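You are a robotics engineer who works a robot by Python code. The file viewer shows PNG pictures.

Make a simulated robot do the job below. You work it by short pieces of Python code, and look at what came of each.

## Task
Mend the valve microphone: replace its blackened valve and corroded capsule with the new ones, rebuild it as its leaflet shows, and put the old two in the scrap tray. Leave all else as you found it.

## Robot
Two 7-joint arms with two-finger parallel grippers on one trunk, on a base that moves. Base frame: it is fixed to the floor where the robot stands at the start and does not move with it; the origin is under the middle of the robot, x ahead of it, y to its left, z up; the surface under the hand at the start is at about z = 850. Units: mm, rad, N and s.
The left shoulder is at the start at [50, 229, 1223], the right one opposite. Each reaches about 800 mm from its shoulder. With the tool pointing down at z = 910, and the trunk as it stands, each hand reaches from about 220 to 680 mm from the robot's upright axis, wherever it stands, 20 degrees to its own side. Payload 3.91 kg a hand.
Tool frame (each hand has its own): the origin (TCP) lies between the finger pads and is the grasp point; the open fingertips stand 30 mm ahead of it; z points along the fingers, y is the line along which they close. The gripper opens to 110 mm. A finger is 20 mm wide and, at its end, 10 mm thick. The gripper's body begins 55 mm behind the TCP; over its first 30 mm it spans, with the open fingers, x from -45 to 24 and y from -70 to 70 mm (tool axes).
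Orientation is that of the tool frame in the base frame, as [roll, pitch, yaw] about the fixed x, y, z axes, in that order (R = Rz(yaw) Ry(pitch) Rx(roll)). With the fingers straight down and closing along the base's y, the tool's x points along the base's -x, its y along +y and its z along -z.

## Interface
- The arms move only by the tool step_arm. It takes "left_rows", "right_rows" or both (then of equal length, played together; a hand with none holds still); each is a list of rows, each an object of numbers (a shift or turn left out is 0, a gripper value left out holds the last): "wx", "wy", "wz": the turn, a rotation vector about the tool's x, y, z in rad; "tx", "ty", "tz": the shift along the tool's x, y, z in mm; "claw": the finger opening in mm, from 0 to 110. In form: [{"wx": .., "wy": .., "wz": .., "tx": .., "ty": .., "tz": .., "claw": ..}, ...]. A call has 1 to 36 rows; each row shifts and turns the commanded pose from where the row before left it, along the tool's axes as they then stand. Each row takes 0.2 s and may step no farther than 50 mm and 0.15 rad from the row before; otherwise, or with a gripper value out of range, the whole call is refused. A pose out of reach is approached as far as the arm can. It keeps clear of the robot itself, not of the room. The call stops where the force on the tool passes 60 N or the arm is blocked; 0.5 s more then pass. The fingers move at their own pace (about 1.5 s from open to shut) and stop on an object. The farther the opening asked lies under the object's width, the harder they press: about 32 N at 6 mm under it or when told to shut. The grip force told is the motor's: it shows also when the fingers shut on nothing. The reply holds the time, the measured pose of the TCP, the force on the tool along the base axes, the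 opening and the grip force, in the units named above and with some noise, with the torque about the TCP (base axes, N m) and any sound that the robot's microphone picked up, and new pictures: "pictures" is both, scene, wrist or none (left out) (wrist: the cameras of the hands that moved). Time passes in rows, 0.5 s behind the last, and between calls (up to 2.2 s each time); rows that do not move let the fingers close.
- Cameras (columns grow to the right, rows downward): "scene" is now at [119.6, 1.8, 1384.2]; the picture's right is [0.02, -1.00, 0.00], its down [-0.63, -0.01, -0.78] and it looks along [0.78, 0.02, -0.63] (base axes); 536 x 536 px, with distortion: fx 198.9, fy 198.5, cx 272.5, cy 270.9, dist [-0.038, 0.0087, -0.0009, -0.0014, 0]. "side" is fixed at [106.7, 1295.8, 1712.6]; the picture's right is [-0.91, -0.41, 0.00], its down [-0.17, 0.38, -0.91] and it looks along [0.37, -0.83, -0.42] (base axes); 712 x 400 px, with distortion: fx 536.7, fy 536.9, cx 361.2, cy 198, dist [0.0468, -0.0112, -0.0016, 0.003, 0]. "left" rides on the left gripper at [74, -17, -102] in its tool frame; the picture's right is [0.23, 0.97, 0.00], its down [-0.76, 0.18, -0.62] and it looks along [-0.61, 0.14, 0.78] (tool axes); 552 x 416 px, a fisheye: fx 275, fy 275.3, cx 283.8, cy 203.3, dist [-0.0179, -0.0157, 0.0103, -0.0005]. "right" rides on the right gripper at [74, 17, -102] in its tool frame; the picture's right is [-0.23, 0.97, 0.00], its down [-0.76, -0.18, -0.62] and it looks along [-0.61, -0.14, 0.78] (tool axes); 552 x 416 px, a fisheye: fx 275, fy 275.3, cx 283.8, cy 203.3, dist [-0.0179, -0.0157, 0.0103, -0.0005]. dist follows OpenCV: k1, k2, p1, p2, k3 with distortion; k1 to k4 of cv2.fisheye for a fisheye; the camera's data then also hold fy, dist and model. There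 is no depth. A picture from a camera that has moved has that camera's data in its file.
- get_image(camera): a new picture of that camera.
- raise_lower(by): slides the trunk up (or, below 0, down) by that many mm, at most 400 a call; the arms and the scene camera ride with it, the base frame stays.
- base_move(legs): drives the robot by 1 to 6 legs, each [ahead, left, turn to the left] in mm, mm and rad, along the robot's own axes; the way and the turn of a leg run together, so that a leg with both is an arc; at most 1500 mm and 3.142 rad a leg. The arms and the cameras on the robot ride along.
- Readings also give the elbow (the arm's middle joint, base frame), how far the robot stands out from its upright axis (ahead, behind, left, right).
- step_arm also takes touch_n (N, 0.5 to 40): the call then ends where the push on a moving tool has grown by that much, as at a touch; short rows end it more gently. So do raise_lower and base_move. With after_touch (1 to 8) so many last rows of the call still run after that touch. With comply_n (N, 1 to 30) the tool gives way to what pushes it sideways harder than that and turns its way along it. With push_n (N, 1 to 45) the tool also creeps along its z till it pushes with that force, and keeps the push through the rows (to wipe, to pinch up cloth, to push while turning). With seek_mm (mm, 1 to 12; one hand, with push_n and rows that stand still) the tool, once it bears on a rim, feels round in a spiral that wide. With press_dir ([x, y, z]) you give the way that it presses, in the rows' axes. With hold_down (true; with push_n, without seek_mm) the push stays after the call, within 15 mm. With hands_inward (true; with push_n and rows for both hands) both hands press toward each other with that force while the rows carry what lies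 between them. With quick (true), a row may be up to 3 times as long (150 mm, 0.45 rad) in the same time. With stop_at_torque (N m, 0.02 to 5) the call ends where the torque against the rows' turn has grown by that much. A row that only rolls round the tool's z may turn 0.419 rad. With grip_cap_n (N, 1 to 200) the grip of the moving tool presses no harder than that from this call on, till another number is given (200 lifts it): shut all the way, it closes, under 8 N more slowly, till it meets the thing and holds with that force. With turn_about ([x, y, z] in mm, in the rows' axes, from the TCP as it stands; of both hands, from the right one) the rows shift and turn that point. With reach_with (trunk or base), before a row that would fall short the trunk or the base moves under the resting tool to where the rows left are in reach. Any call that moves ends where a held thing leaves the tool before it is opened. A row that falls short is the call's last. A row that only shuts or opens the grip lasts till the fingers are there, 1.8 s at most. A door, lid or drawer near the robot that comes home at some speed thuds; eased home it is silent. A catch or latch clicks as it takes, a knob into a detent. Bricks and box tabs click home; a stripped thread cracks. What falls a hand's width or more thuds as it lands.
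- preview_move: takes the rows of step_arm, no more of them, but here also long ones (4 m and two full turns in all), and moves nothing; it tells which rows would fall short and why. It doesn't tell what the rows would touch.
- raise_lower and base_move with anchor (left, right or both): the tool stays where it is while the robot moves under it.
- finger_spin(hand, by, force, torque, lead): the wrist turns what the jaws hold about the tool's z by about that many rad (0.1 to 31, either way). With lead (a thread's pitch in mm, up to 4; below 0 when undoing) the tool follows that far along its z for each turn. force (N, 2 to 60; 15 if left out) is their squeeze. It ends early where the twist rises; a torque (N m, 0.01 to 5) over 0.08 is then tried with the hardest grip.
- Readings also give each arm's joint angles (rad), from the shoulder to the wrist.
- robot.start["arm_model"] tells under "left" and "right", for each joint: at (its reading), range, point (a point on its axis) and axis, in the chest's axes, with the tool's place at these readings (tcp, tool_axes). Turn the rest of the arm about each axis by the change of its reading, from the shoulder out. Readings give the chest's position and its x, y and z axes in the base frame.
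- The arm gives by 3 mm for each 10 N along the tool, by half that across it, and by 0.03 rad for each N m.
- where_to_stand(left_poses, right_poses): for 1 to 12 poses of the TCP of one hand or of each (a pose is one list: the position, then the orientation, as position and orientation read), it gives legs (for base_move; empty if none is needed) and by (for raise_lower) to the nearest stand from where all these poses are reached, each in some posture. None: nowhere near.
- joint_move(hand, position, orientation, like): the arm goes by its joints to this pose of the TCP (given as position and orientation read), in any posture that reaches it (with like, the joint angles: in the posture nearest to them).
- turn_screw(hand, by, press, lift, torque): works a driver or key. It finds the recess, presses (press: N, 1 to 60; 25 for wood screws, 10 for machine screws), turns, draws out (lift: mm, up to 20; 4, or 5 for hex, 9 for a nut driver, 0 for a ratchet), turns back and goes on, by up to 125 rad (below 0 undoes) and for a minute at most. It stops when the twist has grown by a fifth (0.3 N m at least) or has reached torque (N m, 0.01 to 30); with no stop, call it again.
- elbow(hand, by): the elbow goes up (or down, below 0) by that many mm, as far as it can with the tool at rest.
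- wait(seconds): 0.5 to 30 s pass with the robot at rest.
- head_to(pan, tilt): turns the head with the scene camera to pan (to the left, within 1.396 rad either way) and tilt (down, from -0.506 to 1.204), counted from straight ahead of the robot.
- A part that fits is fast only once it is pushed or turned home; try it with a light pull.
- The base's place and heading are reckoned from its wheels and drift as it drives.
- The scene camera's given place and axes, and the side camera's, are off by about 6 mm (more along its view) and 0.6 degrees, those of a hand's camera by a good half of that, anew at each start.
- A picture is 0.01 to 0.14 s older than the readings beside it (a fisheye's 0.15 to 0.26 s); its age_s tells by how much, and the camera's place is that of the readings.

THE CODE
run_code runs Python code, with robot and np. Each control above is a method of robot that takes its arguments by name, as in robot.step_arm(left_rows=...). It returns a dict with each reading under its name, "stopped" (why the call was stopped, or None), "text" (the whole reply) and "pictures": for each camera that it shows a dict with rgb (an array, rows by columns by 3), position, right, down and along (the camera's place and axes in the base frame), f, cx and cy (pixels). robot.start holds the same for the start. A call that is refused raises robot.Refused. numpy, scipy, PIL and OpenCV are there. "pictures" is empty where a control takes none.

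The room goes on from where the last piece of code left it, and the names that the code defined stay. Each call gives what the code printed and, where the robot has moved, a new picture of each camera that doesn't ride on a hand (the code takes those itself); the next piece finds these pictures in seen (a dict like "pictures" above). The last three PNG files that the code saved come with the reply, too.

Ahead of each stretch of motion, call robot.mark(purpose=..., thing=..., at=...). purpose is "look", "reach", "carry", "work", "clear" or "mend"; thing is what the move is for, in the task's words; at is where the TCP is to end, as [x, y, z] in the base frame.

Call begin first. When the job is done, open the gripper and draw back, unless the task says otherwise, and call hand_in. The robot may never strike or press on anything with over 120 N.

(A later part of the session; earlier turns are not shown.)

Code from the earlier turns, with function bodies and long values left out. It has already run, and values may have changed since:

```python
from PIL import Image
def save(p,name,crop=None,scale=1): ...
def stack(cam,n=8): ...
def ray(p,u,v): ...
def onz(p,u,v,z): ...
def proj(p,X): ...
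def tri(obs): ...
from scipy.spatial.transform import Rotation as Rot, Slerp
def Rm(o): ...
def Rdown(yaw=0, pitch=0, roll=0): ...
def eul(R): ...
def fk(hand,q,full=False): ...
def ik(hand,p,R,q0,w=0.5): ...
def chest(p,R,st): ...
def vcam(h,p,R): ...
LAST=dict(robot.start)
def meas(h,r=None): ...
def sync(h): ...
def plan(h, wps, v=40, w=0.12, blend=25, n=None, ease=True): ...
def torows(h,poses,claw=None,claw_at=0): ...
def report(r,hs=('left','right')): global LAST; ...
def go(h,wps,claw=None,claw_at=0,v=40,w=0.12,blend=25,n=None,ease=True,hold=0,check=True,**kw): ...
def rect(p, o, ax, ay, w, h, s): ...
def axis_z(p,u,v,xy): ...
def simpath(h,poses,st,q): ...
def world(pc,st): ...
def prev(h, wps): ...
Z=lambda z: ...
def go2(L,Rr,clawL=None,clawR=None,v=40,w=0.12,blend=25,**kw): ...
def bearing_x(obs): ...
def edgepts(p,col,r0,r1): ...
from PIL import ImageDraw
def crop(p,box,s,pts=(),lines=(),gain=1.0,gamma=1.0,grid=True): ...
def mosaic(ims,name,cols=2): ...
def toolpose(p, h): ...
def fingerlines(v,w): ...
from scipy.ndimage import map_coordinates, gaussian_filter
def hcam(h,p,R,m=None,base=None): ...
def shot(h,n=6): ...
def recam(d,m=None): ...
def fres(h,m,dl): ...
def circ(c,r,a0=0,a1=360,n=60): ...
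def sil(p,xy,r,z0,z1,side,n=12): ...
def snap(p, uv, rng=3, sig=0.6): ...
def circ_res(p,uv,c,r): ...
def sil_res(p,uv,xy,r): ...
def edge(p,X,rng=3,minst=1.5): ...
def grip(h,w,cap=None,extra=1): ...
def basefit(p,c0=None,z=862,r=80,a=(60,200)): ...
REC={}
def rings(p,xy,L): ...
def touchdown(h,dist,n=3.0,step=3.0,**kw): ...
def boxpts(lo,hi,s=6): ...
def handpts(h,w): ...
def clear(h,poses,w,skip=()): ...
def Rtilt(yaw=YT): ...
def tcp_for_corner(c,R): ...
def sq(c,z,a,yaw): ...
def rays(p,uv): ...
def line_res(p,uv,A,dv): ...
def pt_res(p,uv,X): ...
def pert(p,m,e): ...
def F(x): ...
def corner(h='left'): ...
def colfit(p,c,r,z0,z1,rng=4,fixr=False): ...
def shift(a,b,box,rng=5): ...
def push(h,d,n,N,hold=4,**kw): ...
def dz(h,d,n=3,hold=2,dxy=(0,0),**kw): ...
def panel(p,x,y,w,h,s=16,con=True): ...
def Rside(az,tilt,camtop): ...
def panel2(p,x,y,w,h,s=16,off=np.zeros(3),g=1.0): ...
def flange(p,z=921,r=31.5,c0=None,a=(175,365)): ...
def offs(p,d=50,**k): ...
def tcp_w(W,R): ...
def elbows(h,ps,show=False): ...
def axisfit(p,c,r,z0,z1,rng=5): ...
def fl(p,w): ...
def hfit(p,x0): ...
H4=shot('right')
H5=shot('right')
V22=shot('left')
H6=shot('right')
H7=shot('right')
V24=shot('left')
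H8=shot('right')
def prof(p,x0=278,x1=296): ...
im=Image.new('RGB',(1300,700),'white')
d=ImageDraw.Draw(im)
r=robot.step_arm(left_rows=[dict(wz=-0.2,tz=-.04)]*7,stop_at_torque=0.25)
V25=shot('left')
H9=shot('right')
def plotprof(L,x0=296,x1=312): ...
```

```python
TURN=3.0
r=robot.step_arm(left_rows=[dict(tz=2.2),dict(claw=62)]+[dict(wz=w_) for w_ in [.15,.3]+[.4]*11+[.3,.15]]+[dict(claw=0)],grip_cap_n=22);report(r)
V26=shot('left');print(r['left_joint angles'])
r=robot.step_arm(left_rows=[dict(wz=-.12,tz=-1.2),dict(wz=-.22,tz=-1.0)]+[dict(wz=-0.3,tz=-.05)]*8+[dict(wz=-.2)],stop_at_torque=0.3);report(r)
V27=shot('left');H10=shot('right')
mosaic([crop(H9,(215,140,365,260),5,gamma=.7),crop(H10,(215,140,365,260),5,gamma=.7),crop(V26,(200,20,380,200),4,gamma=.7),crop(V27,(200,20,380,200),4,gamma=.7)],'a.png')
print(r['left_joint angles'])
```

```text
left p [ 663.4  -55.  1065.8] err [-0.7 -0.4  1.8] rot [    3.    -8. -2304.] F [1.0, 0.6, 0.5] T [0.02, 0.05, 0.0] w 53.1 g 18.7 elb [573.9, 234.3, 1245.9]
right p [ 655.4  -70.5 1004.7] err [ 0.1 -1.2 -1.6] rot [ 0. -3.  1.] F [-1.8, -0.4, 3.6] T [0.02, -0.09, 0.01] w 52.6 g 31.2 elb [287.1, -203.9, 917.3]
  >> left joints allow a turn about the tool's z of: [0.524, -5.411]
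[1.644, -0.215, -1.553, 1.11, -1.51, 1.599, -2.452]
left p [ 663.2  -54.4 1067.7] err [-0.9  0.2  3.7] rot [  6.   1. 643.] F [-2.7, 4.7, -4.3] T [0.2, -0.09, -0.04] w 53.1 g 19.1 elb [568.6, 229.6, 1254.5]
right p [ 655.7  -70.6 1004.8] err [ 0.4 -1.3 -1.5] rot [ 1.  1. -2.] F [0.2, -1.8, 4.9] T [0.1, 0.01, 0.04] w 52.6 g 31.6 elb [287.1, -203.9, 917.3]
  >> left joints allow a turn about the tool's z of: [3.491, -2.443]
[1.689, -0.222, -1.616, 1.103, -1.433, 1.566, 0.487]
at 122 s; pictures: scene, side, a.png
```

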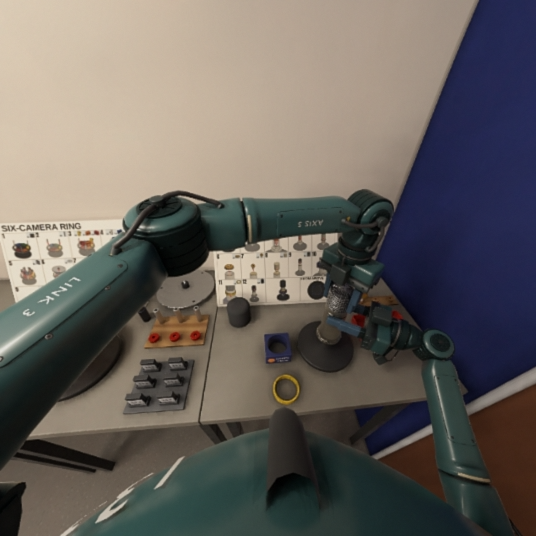

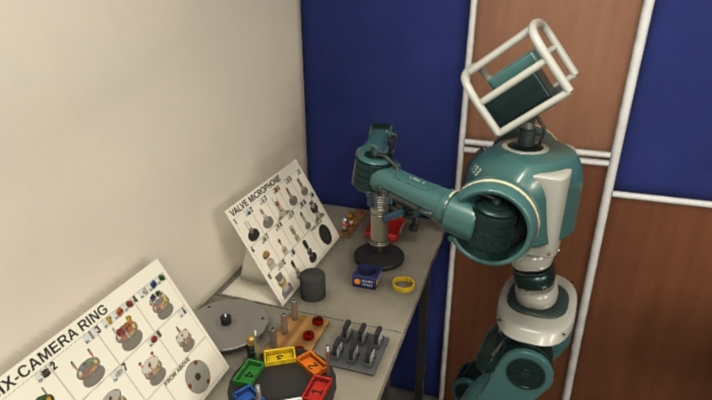

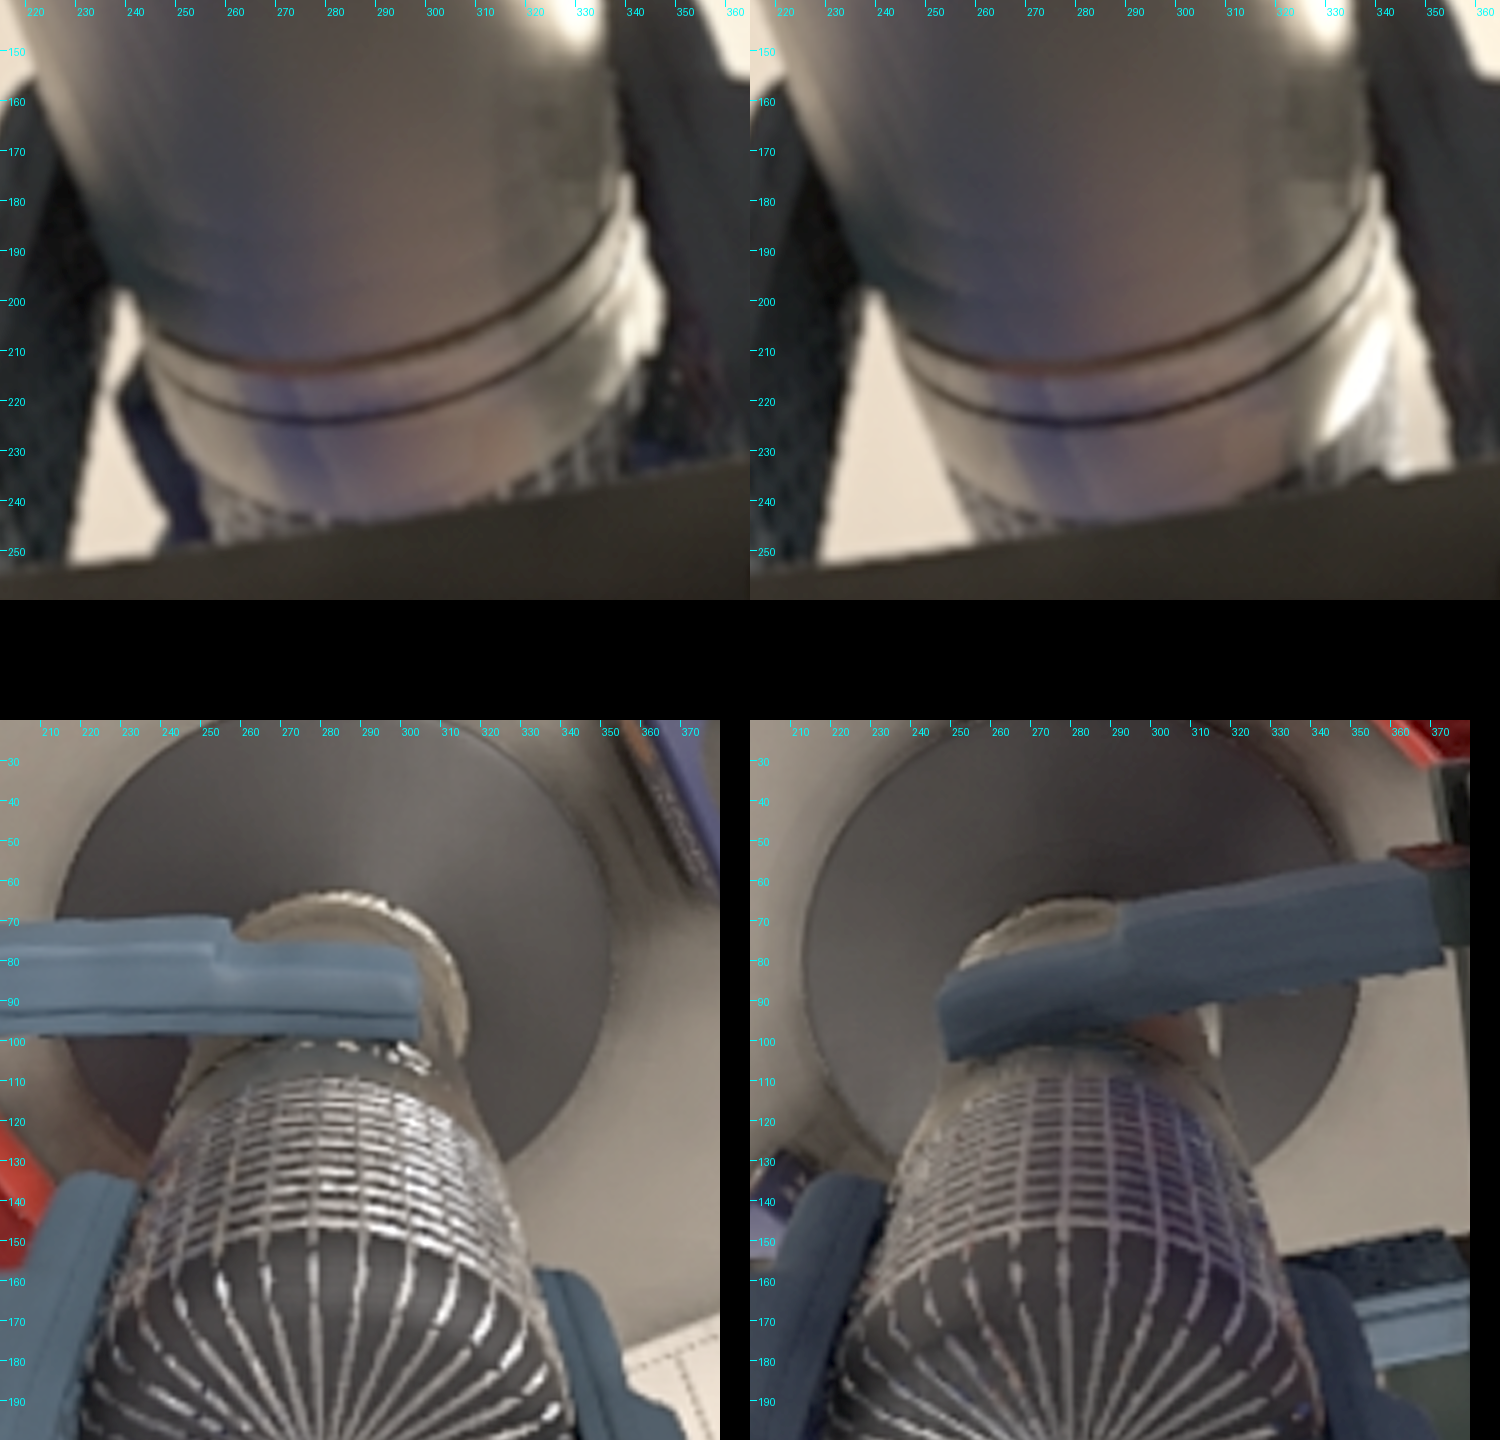

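```python
TURN+=2.94
r=robot.step_arm(left_rows=[dict(wz=-.12,tx=-1.3),dict(wz=-.14,tx=-1.2)]+[dict(wz=-0.3,tz=-.06)]*6+[dict(wz=-.2)],stop_at_torque=0.3,turn_about=[1.6,0,0]);report(r)
TURN+=2.26
V28=shot('left');H11=shot('right')
mosaic([crop(H10,(215,140,365,260),5,gamma=.7),crop(H11,(215,140,365,260),5,gamma=.7),crop(V27,(200,20,380,200),4,gamma=.7),crop(V28,(200,20,380,200),4,gamma=.7)],'a.png')
print(r['left_joint angles'])
```

```text
left p [ 662.8  -55.  1068.6] err [-1.3 -0.4  4.6] rot [  -6.   -4. 2904.] F [1.5, 2.9, -4.5] T [0.19, -0.02, -0.06] w 53.1 g 18.9 elb [567.0, 228.7, 1276.5]
right p [ 655.5  -70.7 1004.7] err [ 0.2 -1.4 -1.6] rot [ 1. -2. -0.] F [-0.9, -0.4, 3.8] T [0.09, -0.08, 0.01] w 52.6 g 31.4 elb [287.1, -203.9, 917.3]
  >> left joints allow a turn about the tool's z of: [5.76, -0.175]
[1.756, -0.23, -1.707, 1.101, -1.333, 1.499, 2.74]
at 124 s; pictures: scene, side, a.png
```

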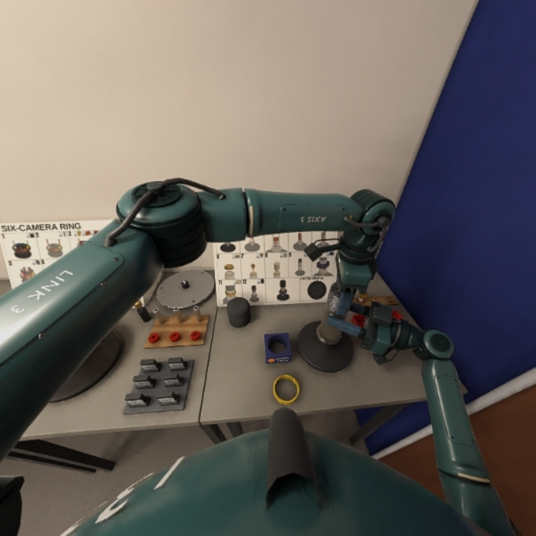

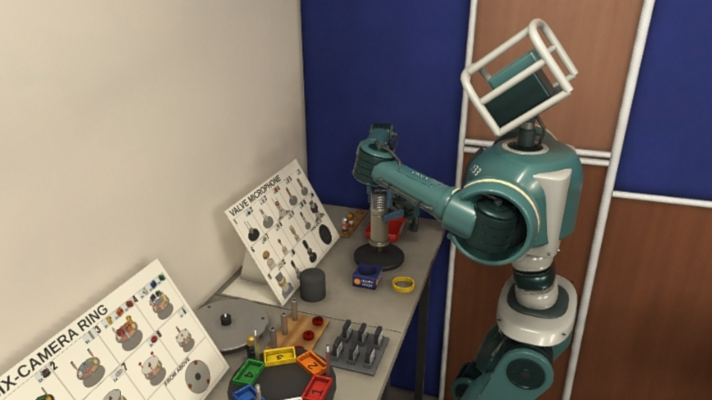

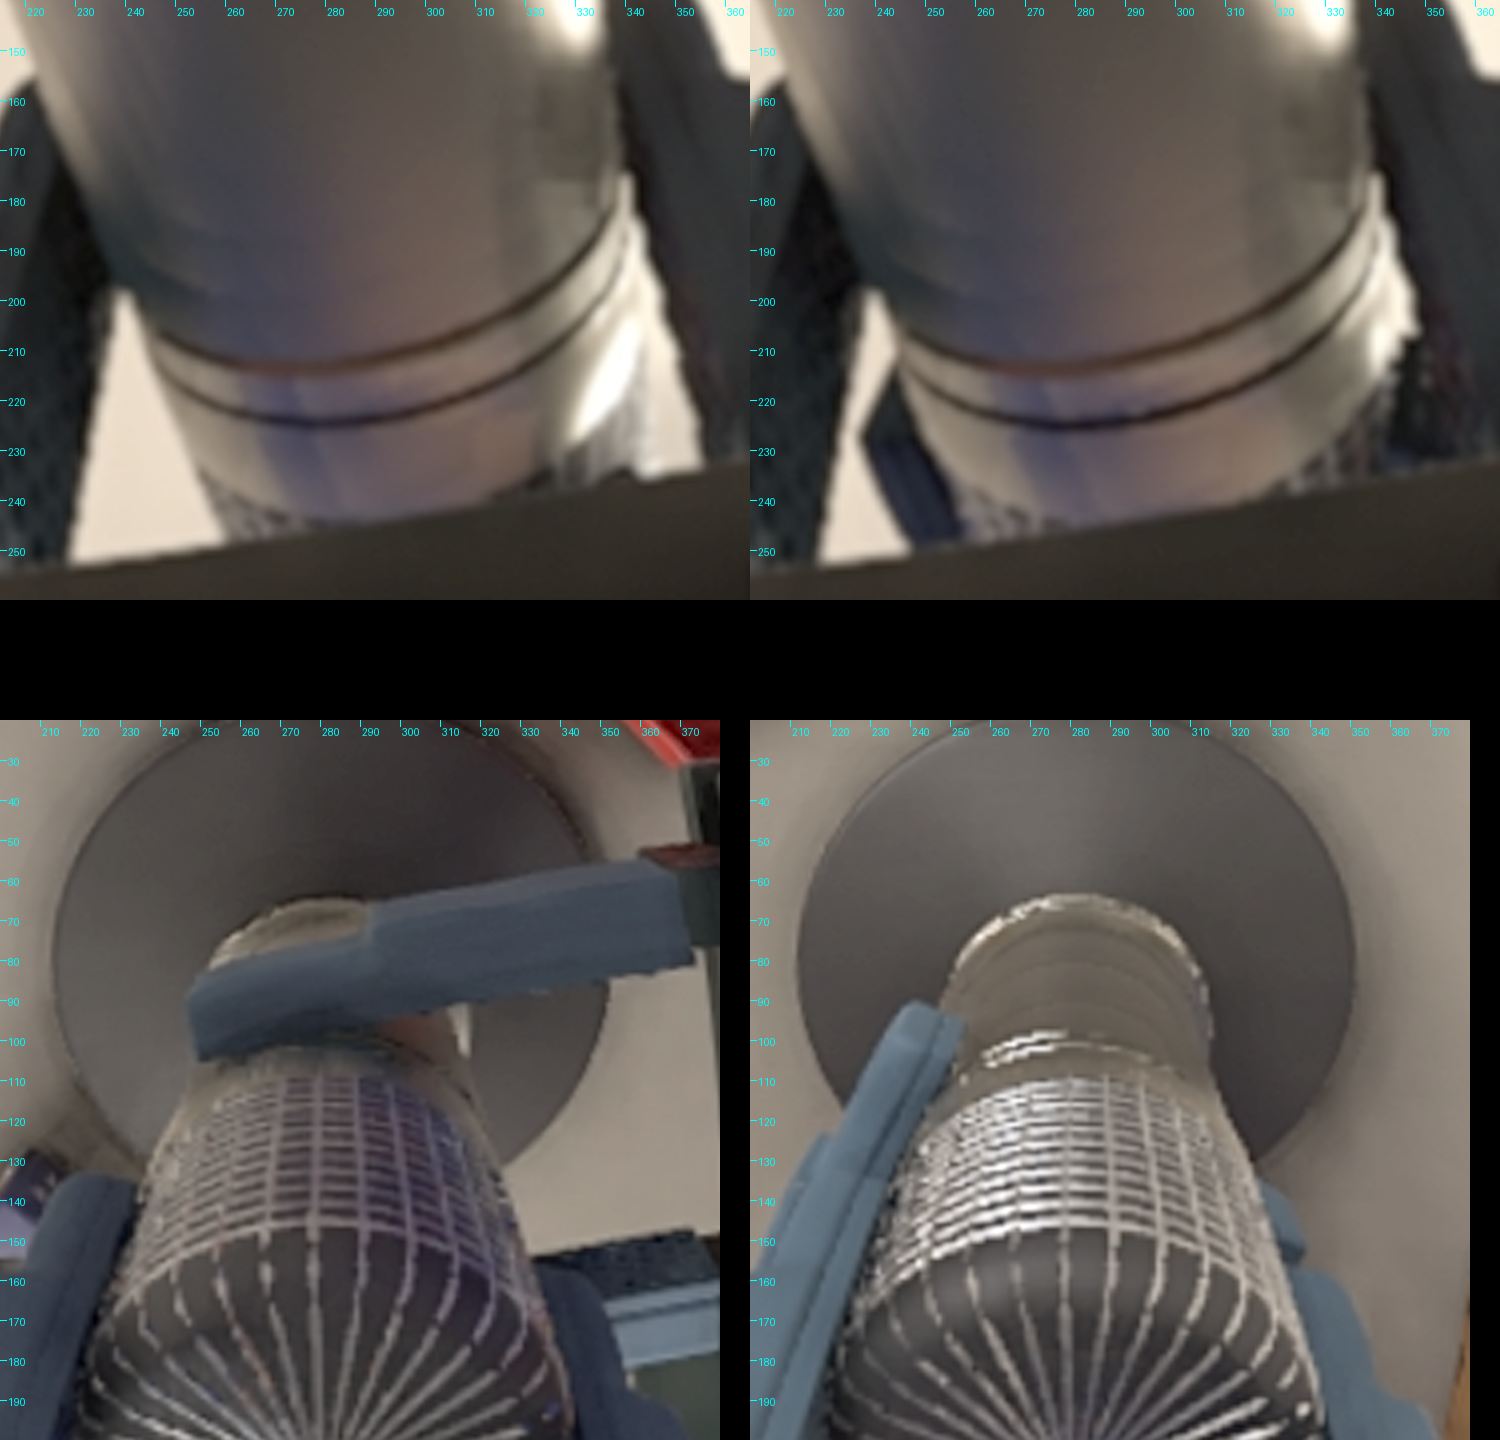

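```python
def stroke(tx=0,ty=0):
    global TURN
    r=robot.step_arm(left_rows=[dict(tz=2.0),dict(claw=62),dict(tx=tx,ty=ty,wz=.15)]+[dict(wz=w_) for w_ in [.3]+[.4]*11+[.3,.1]]+[dict(claw=0)],grip_cap_n=22);report(r,['left'])
    a=shot('left')
    r=robot.step_arm(left_rows=[dict(wz=-.12,tz=-1.1),dict(wz=-.14,tz=-1.0)]+[dict(wz=-0.34,tz=-.05)]*14+[dict(wz=-.2)],stop_at_torque=0.3);report(r);TURN+=5.22
    return a,shot('left'),shot('right')
V29,V30,H12=stroke(2.3,-.3)
mosaic([crop(H11,(215,140,365,260),5,gamma=.7),crop(H12,(215,140,365,260),5,gamma=.7),crop(V29,(200,20,380,200),4,gamma=.7),crop(V30,(200,20,380,200),4,gamma=.7)],'a.png')
print(LAST['left_joint angles'],TURN)
```

```text
left p [ 662.1  -54.  1069.4] err [-2.   0.6  5.4] rot [    1.    -7. -2352.] F [-0.2, -0.5, 0.8] T [0.0, 0.01, -0.04] w 53.6 g 13.3 elb [571.5, 235.2, 1246.2]
  >> left joints allow a turn about the tool's z of: [0.349, -5.585]
left p [ 661.8  -55.1 1070.5] err [-2.3 -0.5  6.5] rot [  -5.  -11. 2875.] F [1.5, 2.0, -5.7] T [0.11, -0.03, -0.01] w 53.4 g 18.4 elb [565.0, 227.6, 1278.6]
right p [ 655.5  -70.6 1004.7] err [ 0.2 -1.3 -1.6] rot [ 2. -4.  3.] F [-2.1, -0.4, 5.6] T [0.12, -0.15, 0.04] w 52.6 g 31.9 elb [287.1, -203.9, 917.3]
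  >> left joints allow a turn about the tool's z of: [5.585, -0.349]
[1.765, -0.225, -1.712, 1.11, -1.326, 1.499, 2.712] 13.419999999999998
at 132 s; pictures: scene, side, a.png
```

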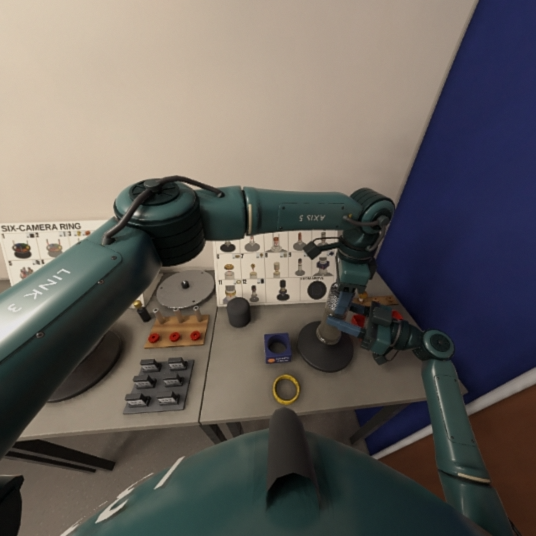

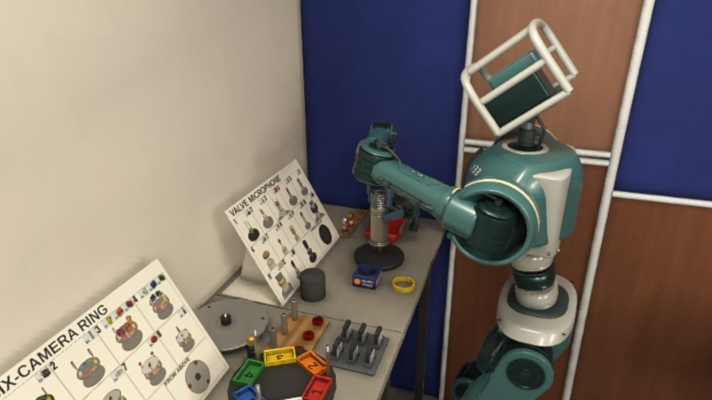

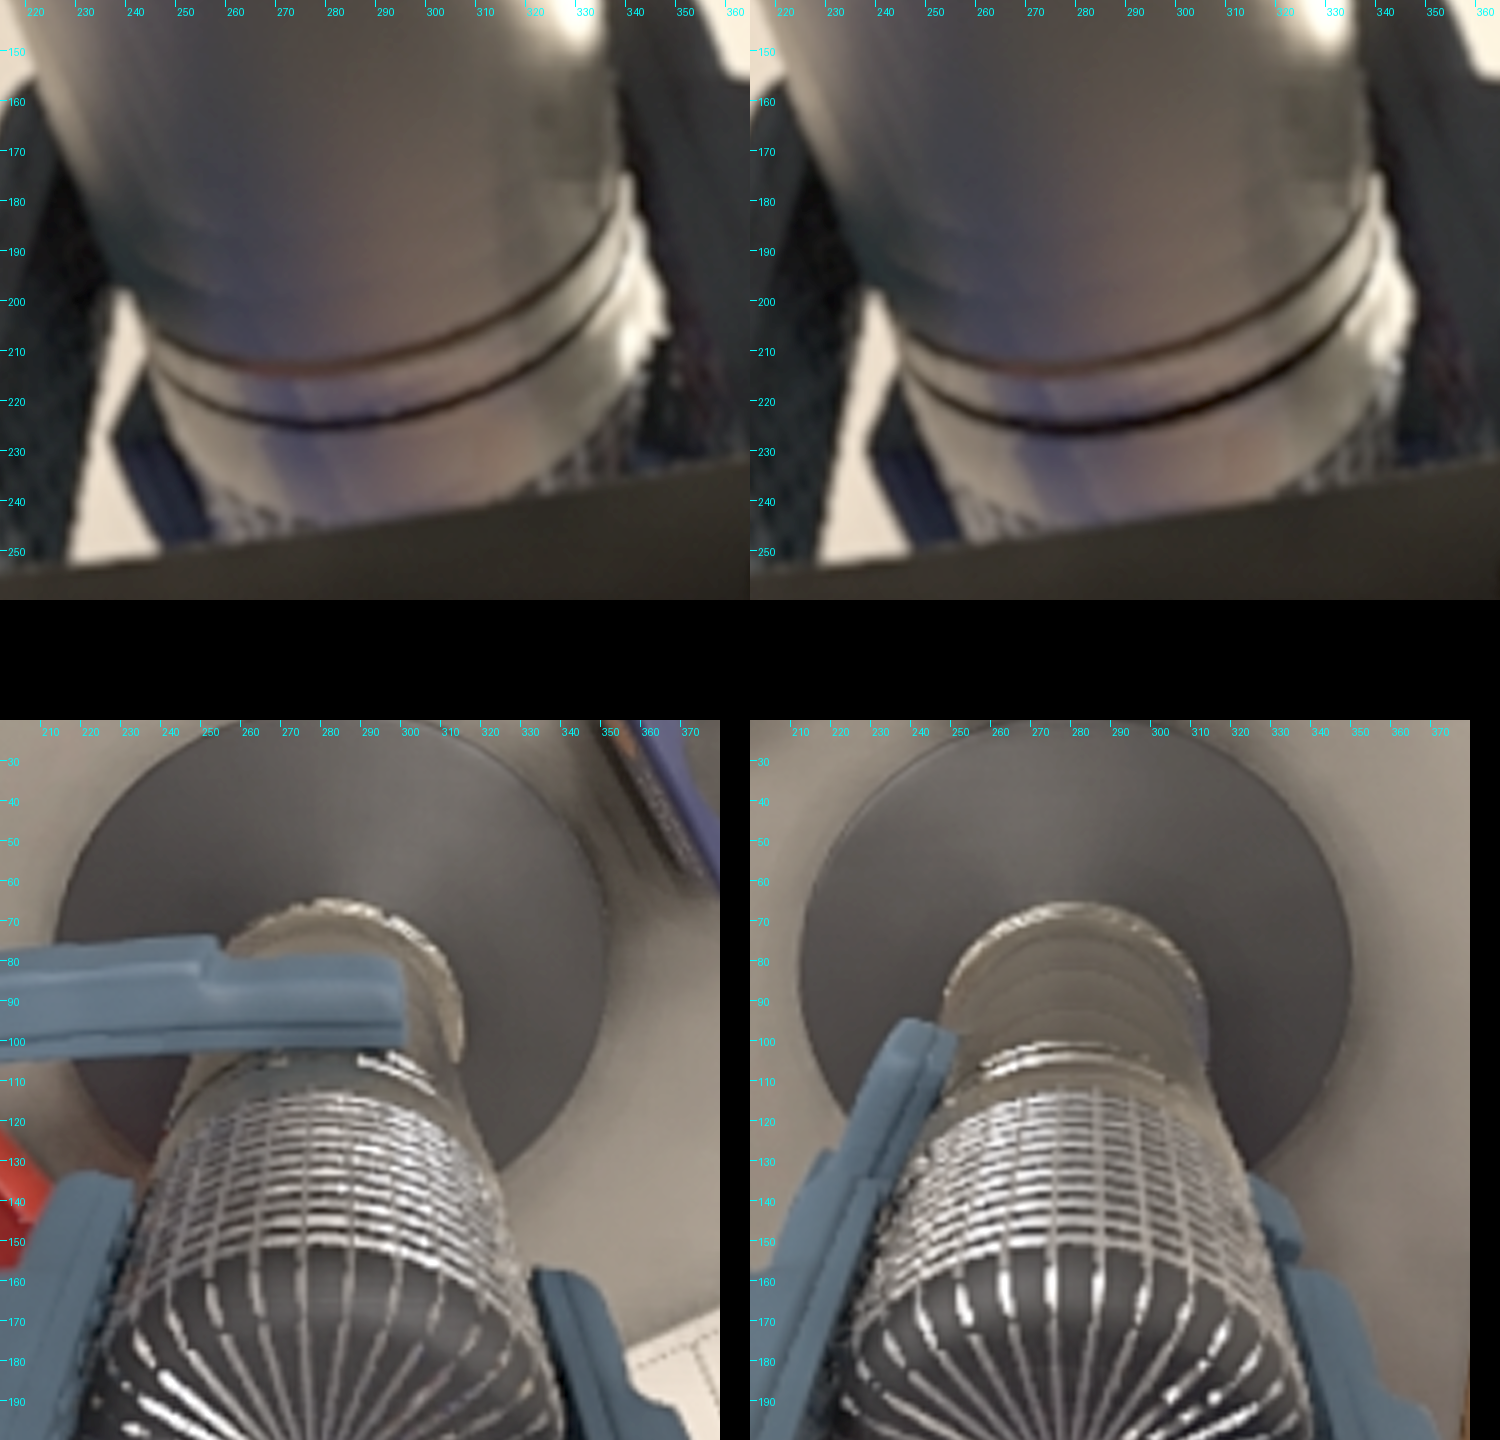

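```python
V31,V32,H13=stroke(.3,0)
mosaic([crop(H12,(215,140,365,260),5,gamma=.7),crop(H13,(215,140,365,260),5,gamma=.7),crop(V31,(200,20,380,200),4,gamma=.7),crop(V32,(200,20,380,200),4,gamma=.7)],'a.png')
print(LAST['left_joint angles'],TURN)
```

```text
left p [ 662.6  -53.  1069.6] err [-1.5  1.6  5.6] rot [    6.    -6. -2377.] F [0.2, -0.5, -0.7] T [-0.01, 0.0, 0.01] w 53.1 g 19.3 elb [573.0, 235.0, 1245.0]
  >> left joints allow a turn about the tool's z of: [0.349, -5.585]
left p [ 663.   -54.  1069.9] err [-1.1  0.6  5.9] rot [  -2.   -6. 2841.] F [1.8, 0.0, -6.6] T [0.01, -0.06, 0.0] w 53.1 g 19.0 elb [567.8, 233.9, 1272.4]
right p [ 655.6  -70.4 1004.8] err [ 0.3 -1.1 -1.5] rot [ 1. -3.  3.] F [-2.2, -0.9, 4.0] T [0.07, -0.11, 0.06] w 52.6 g 31.8 elb [289.0, -200.3, 920.9]
  >> left joints allow a turn about the tool's z of: [5.585, -0.349]
[1.747, -0.22, -1.688, 1.115, -1.353, 1.511, 2.683] 18.639999999999997
at 141 s; pictures: scene, side, a.png
```

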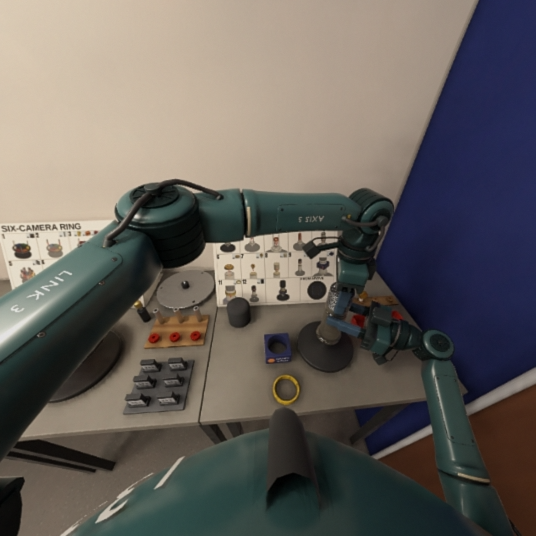

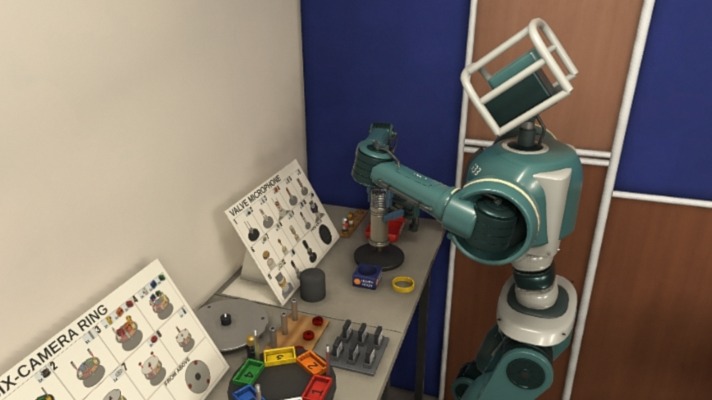

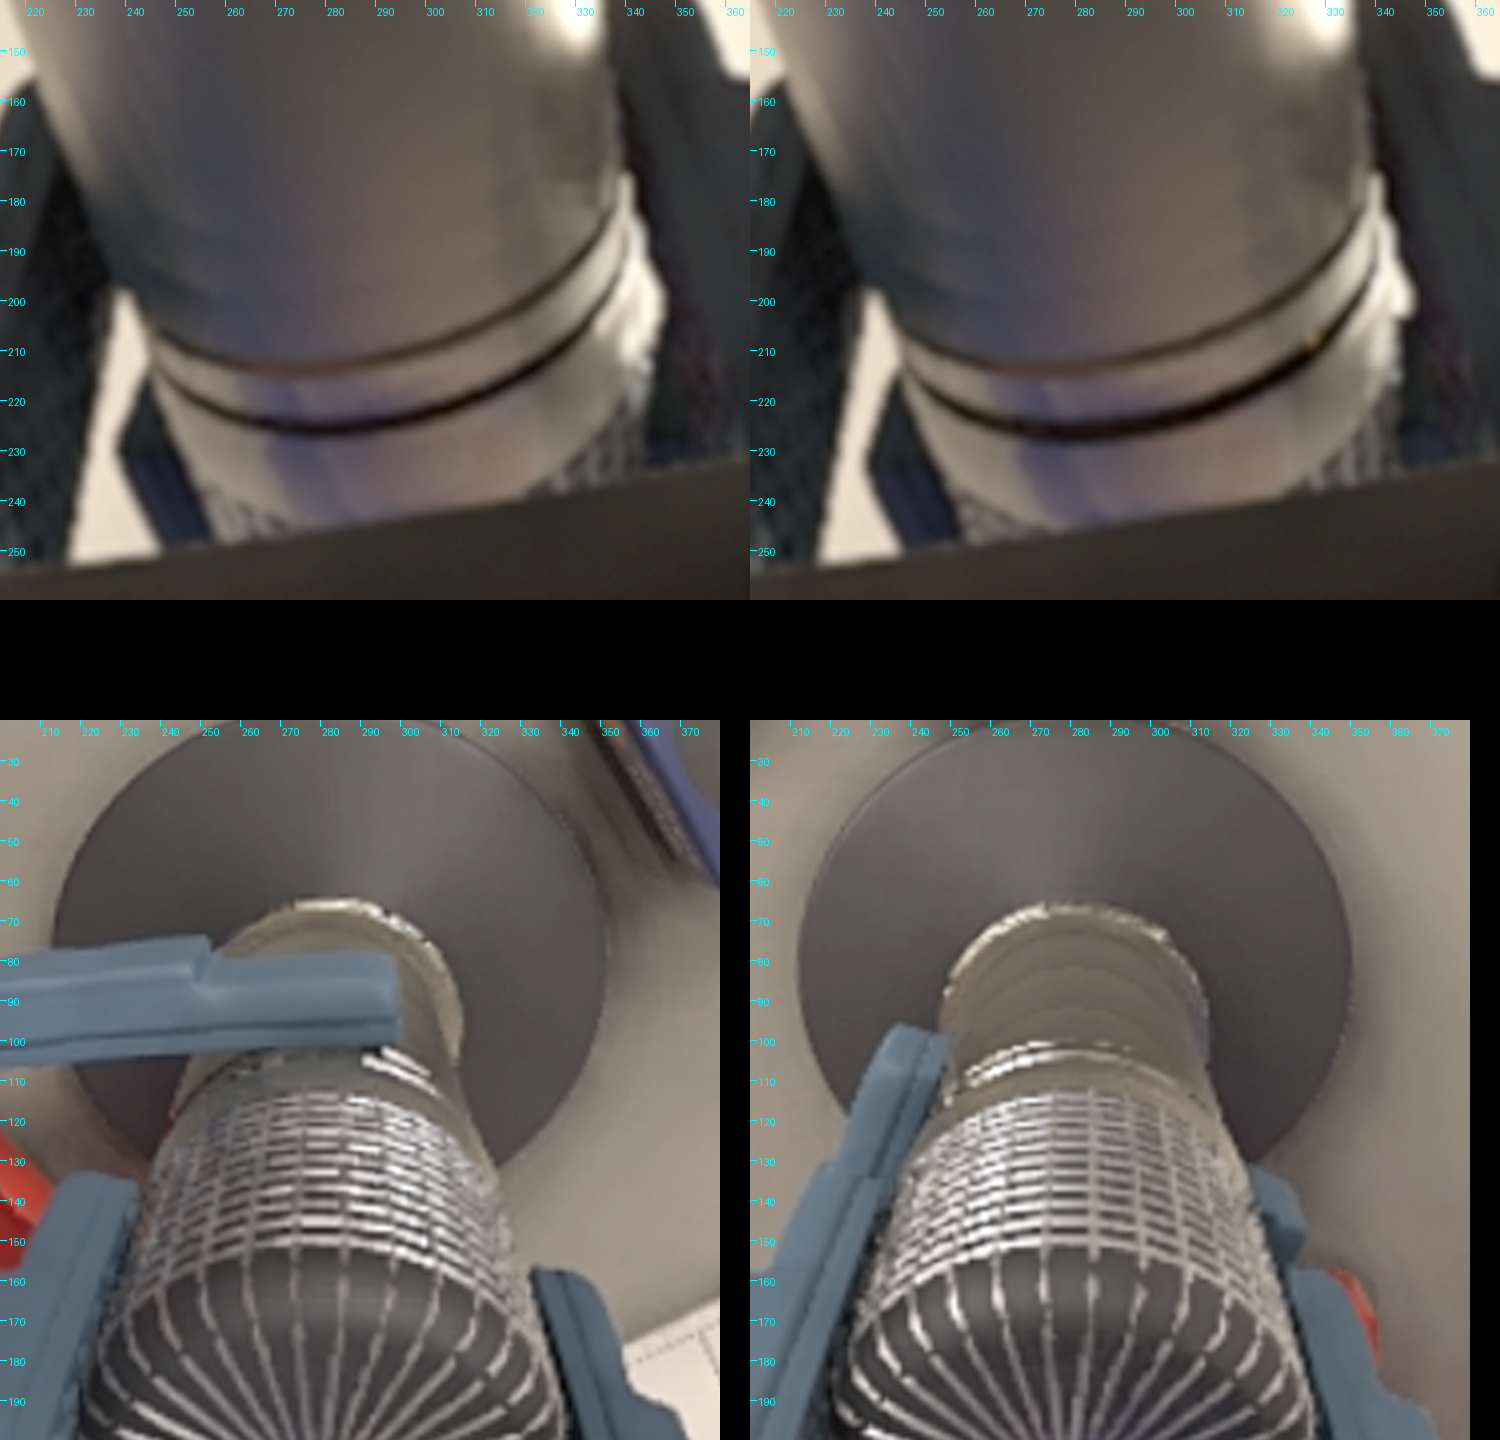

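```python
ims=[]
for k in range(2):
    a,b,c_=stroke(0,0);ims+=[crop(c_,(215,140,365,260),5,gamma=.7),crop(b,(200,20,380,170),4,gamma=.7)];print(TURN)
    if LAST['left_wrist_force'][2]>-3 or 'heard' in LAST['text']: break
mosaic(ims,'a.png')
```

```text
left p [ 662.7  -54.4 1071.8] err [-1.4  0.2  7.8] rot [    3.    -3. -2410.] F [-0.4, 1.7, 2.4] T [0.07, 0.0, -0.01] w 53.2 g 21.2 elb [572.1, 231.7, 1249.9]
  >> left joints allow a turn about the tool's z of: [0.349, -5.585]
left p [ 663.3  -53.8 1074. ] err [-0.8  0.8 10. ] rot [  -1.    3. 2813.] F [-1.2, -1.3, -0.4] T [0.01, 0.0, -0.04] w 52.8 g 20.1 elb [563.3, 231.8, 1277.2]
right p [ 655.6  -70.3 1004.5] err [ 0.3 -1.  -1.8] rot [1. 0. 2.] F [0.1, -1.0, 2.9] T [0.01, 0.02, 0.11] w 52.6 g 31.6 elb [289.0, -200.3, 920.9]
  >> left joints allow a turn about the tool's z of: [5.585, -0.349]
23.859999999999996
at 150 s; pictures: scene, side, a.png
```

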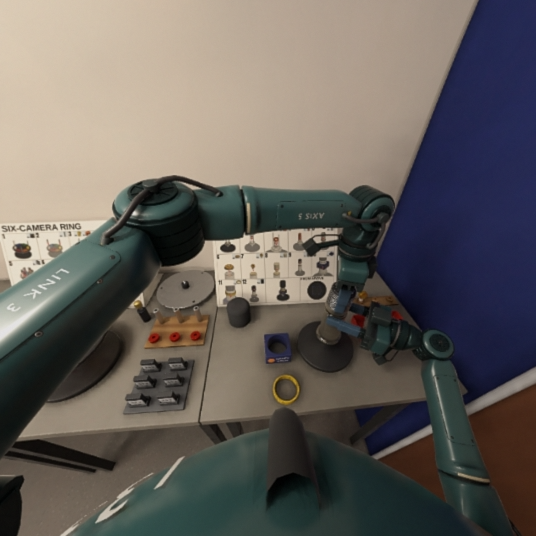

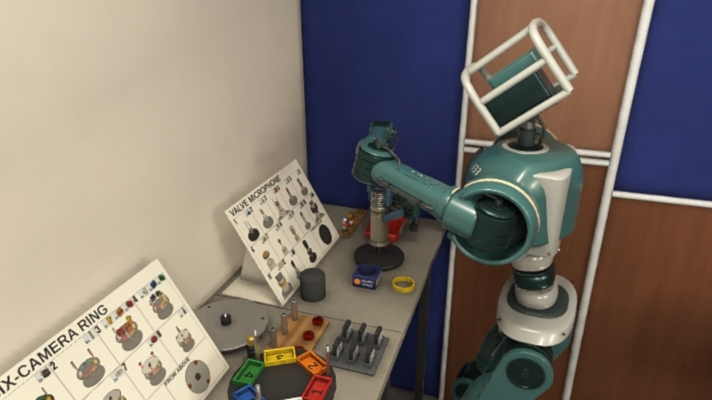

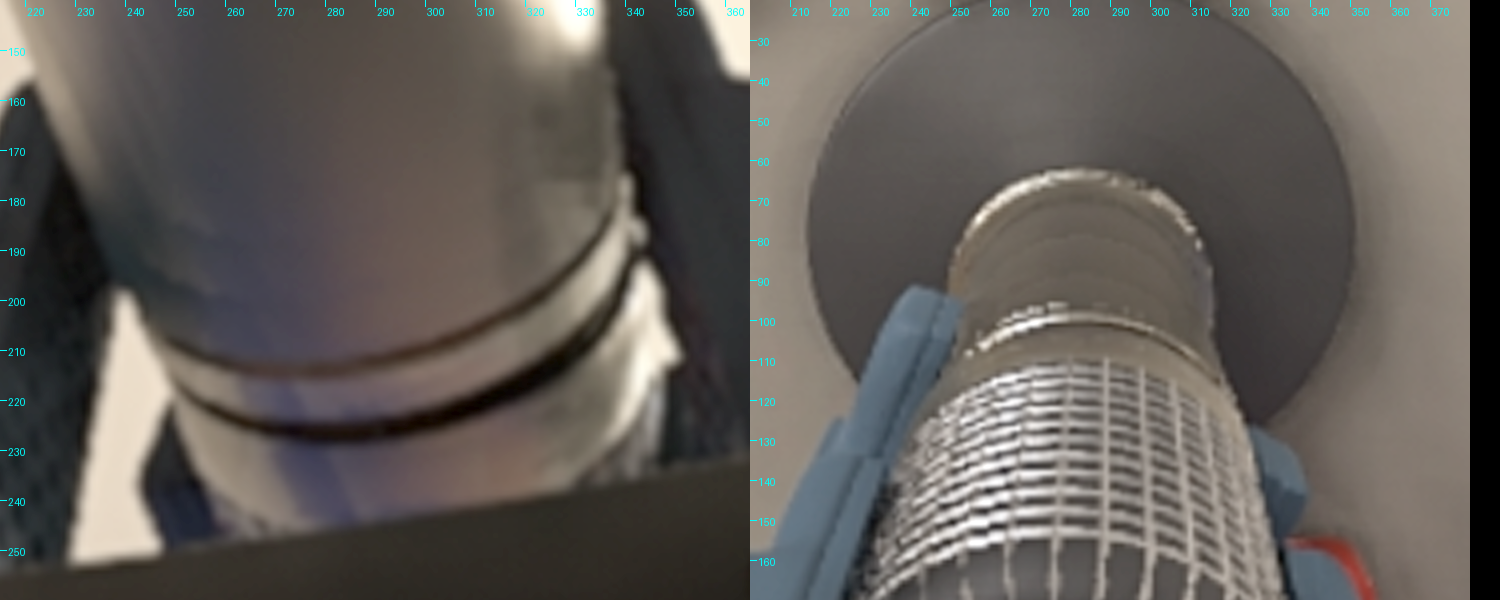

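```python
REC['grille']=dict(mic=meas('left'),img=b,w=LAST['left_gripper_width']);sync('left')
print(offs(V32),offs(b))
robot.mark(purpose='carry',thing='grille',at=[750,115,903])
r=dz('left',10,n=3,hold=0,dxy=(0,0),touch_n=7)
V33=shot('left');H14=shot('right');print(offs(V33))
mosaic([crop(H14,(215,140,365,260),5,gamma=.7),crop(V33,(200,20,380,170),4,gamma=.7)],'a.png')
```

```text
[-0.06  0.65] [-0.64 -0.81]
left p [ 661.6  -53.8 1084.6] err [-1.7  0.   0.6] rot [ 2. -0. -2.] F [1.2, -0.1, 0.7] T [-0.01, 0.01, 0.02] w 52.8 g 20.1 elb [568.1, 232.4, 1285.0]
  >> left joints allow a turn about the tool's z of: [5.585, -0.349]
[-1.01  0.76]
at 151 s; pictures: scene, side, a.png
```

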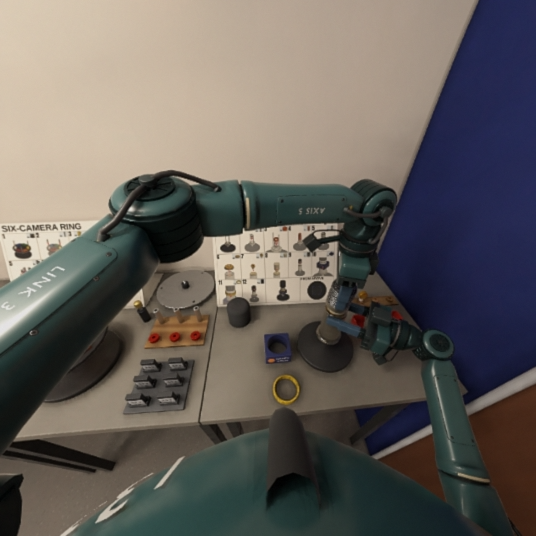

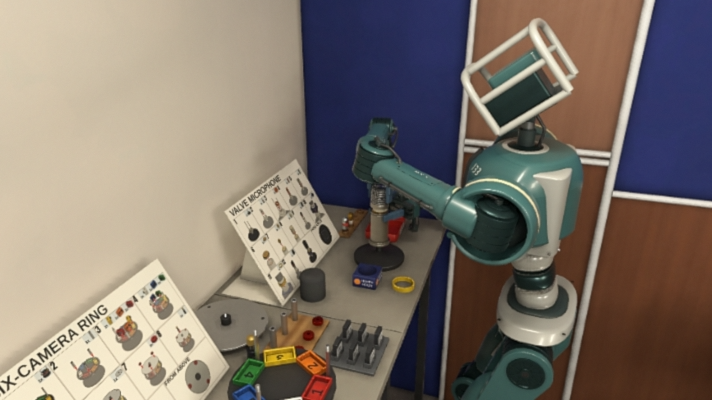

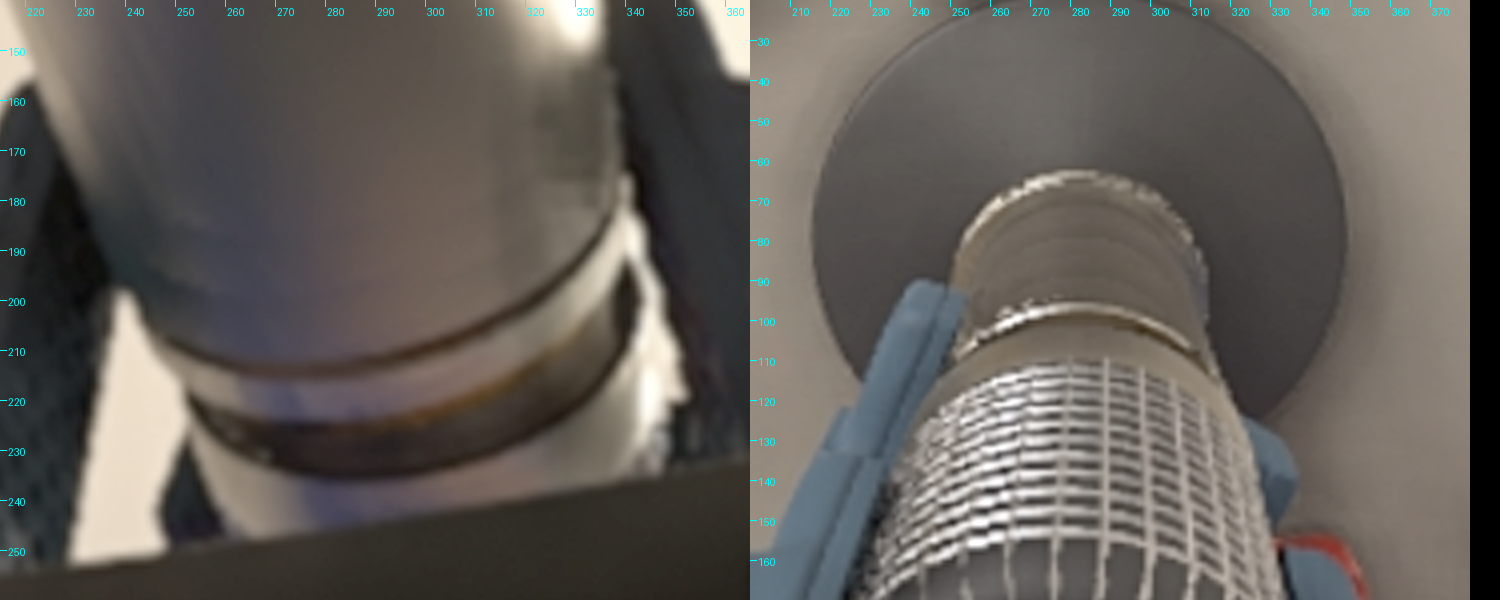

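```python
r=dz('left',62,n=6,hold=0,dxy=(.9,-.3))
V34=shot('left');C13=stack('scene',12);S13=stack('side',12);H15=shot('right')
REC['grille']['above']=V34
mosaic([crop(V34,(200,20,380,200),4,gamma=.7),crop(C13,(305,255,375,335),9,gamma=.7),crop(S13,(355,170,405,228),12,gamma=.8),crop(H15,(215,140,365,260),4.5,gamma=.7)],'a.png')
```

```text
left p [ 661.9  -53.1 1147.4] err [-2.3  1.   1.4] rot [-0. -1. -4.] F [0.1, 0.2, 0.0] T [0.0, -0.02, 0.01] w 52.8 g 20.1 elb [557.4, 227.7, 1313.3]
  >> left joints allow a turn about the tool's z of: [5.585, -0.349]
at 152 s; pictures: scene, side, a.png
```

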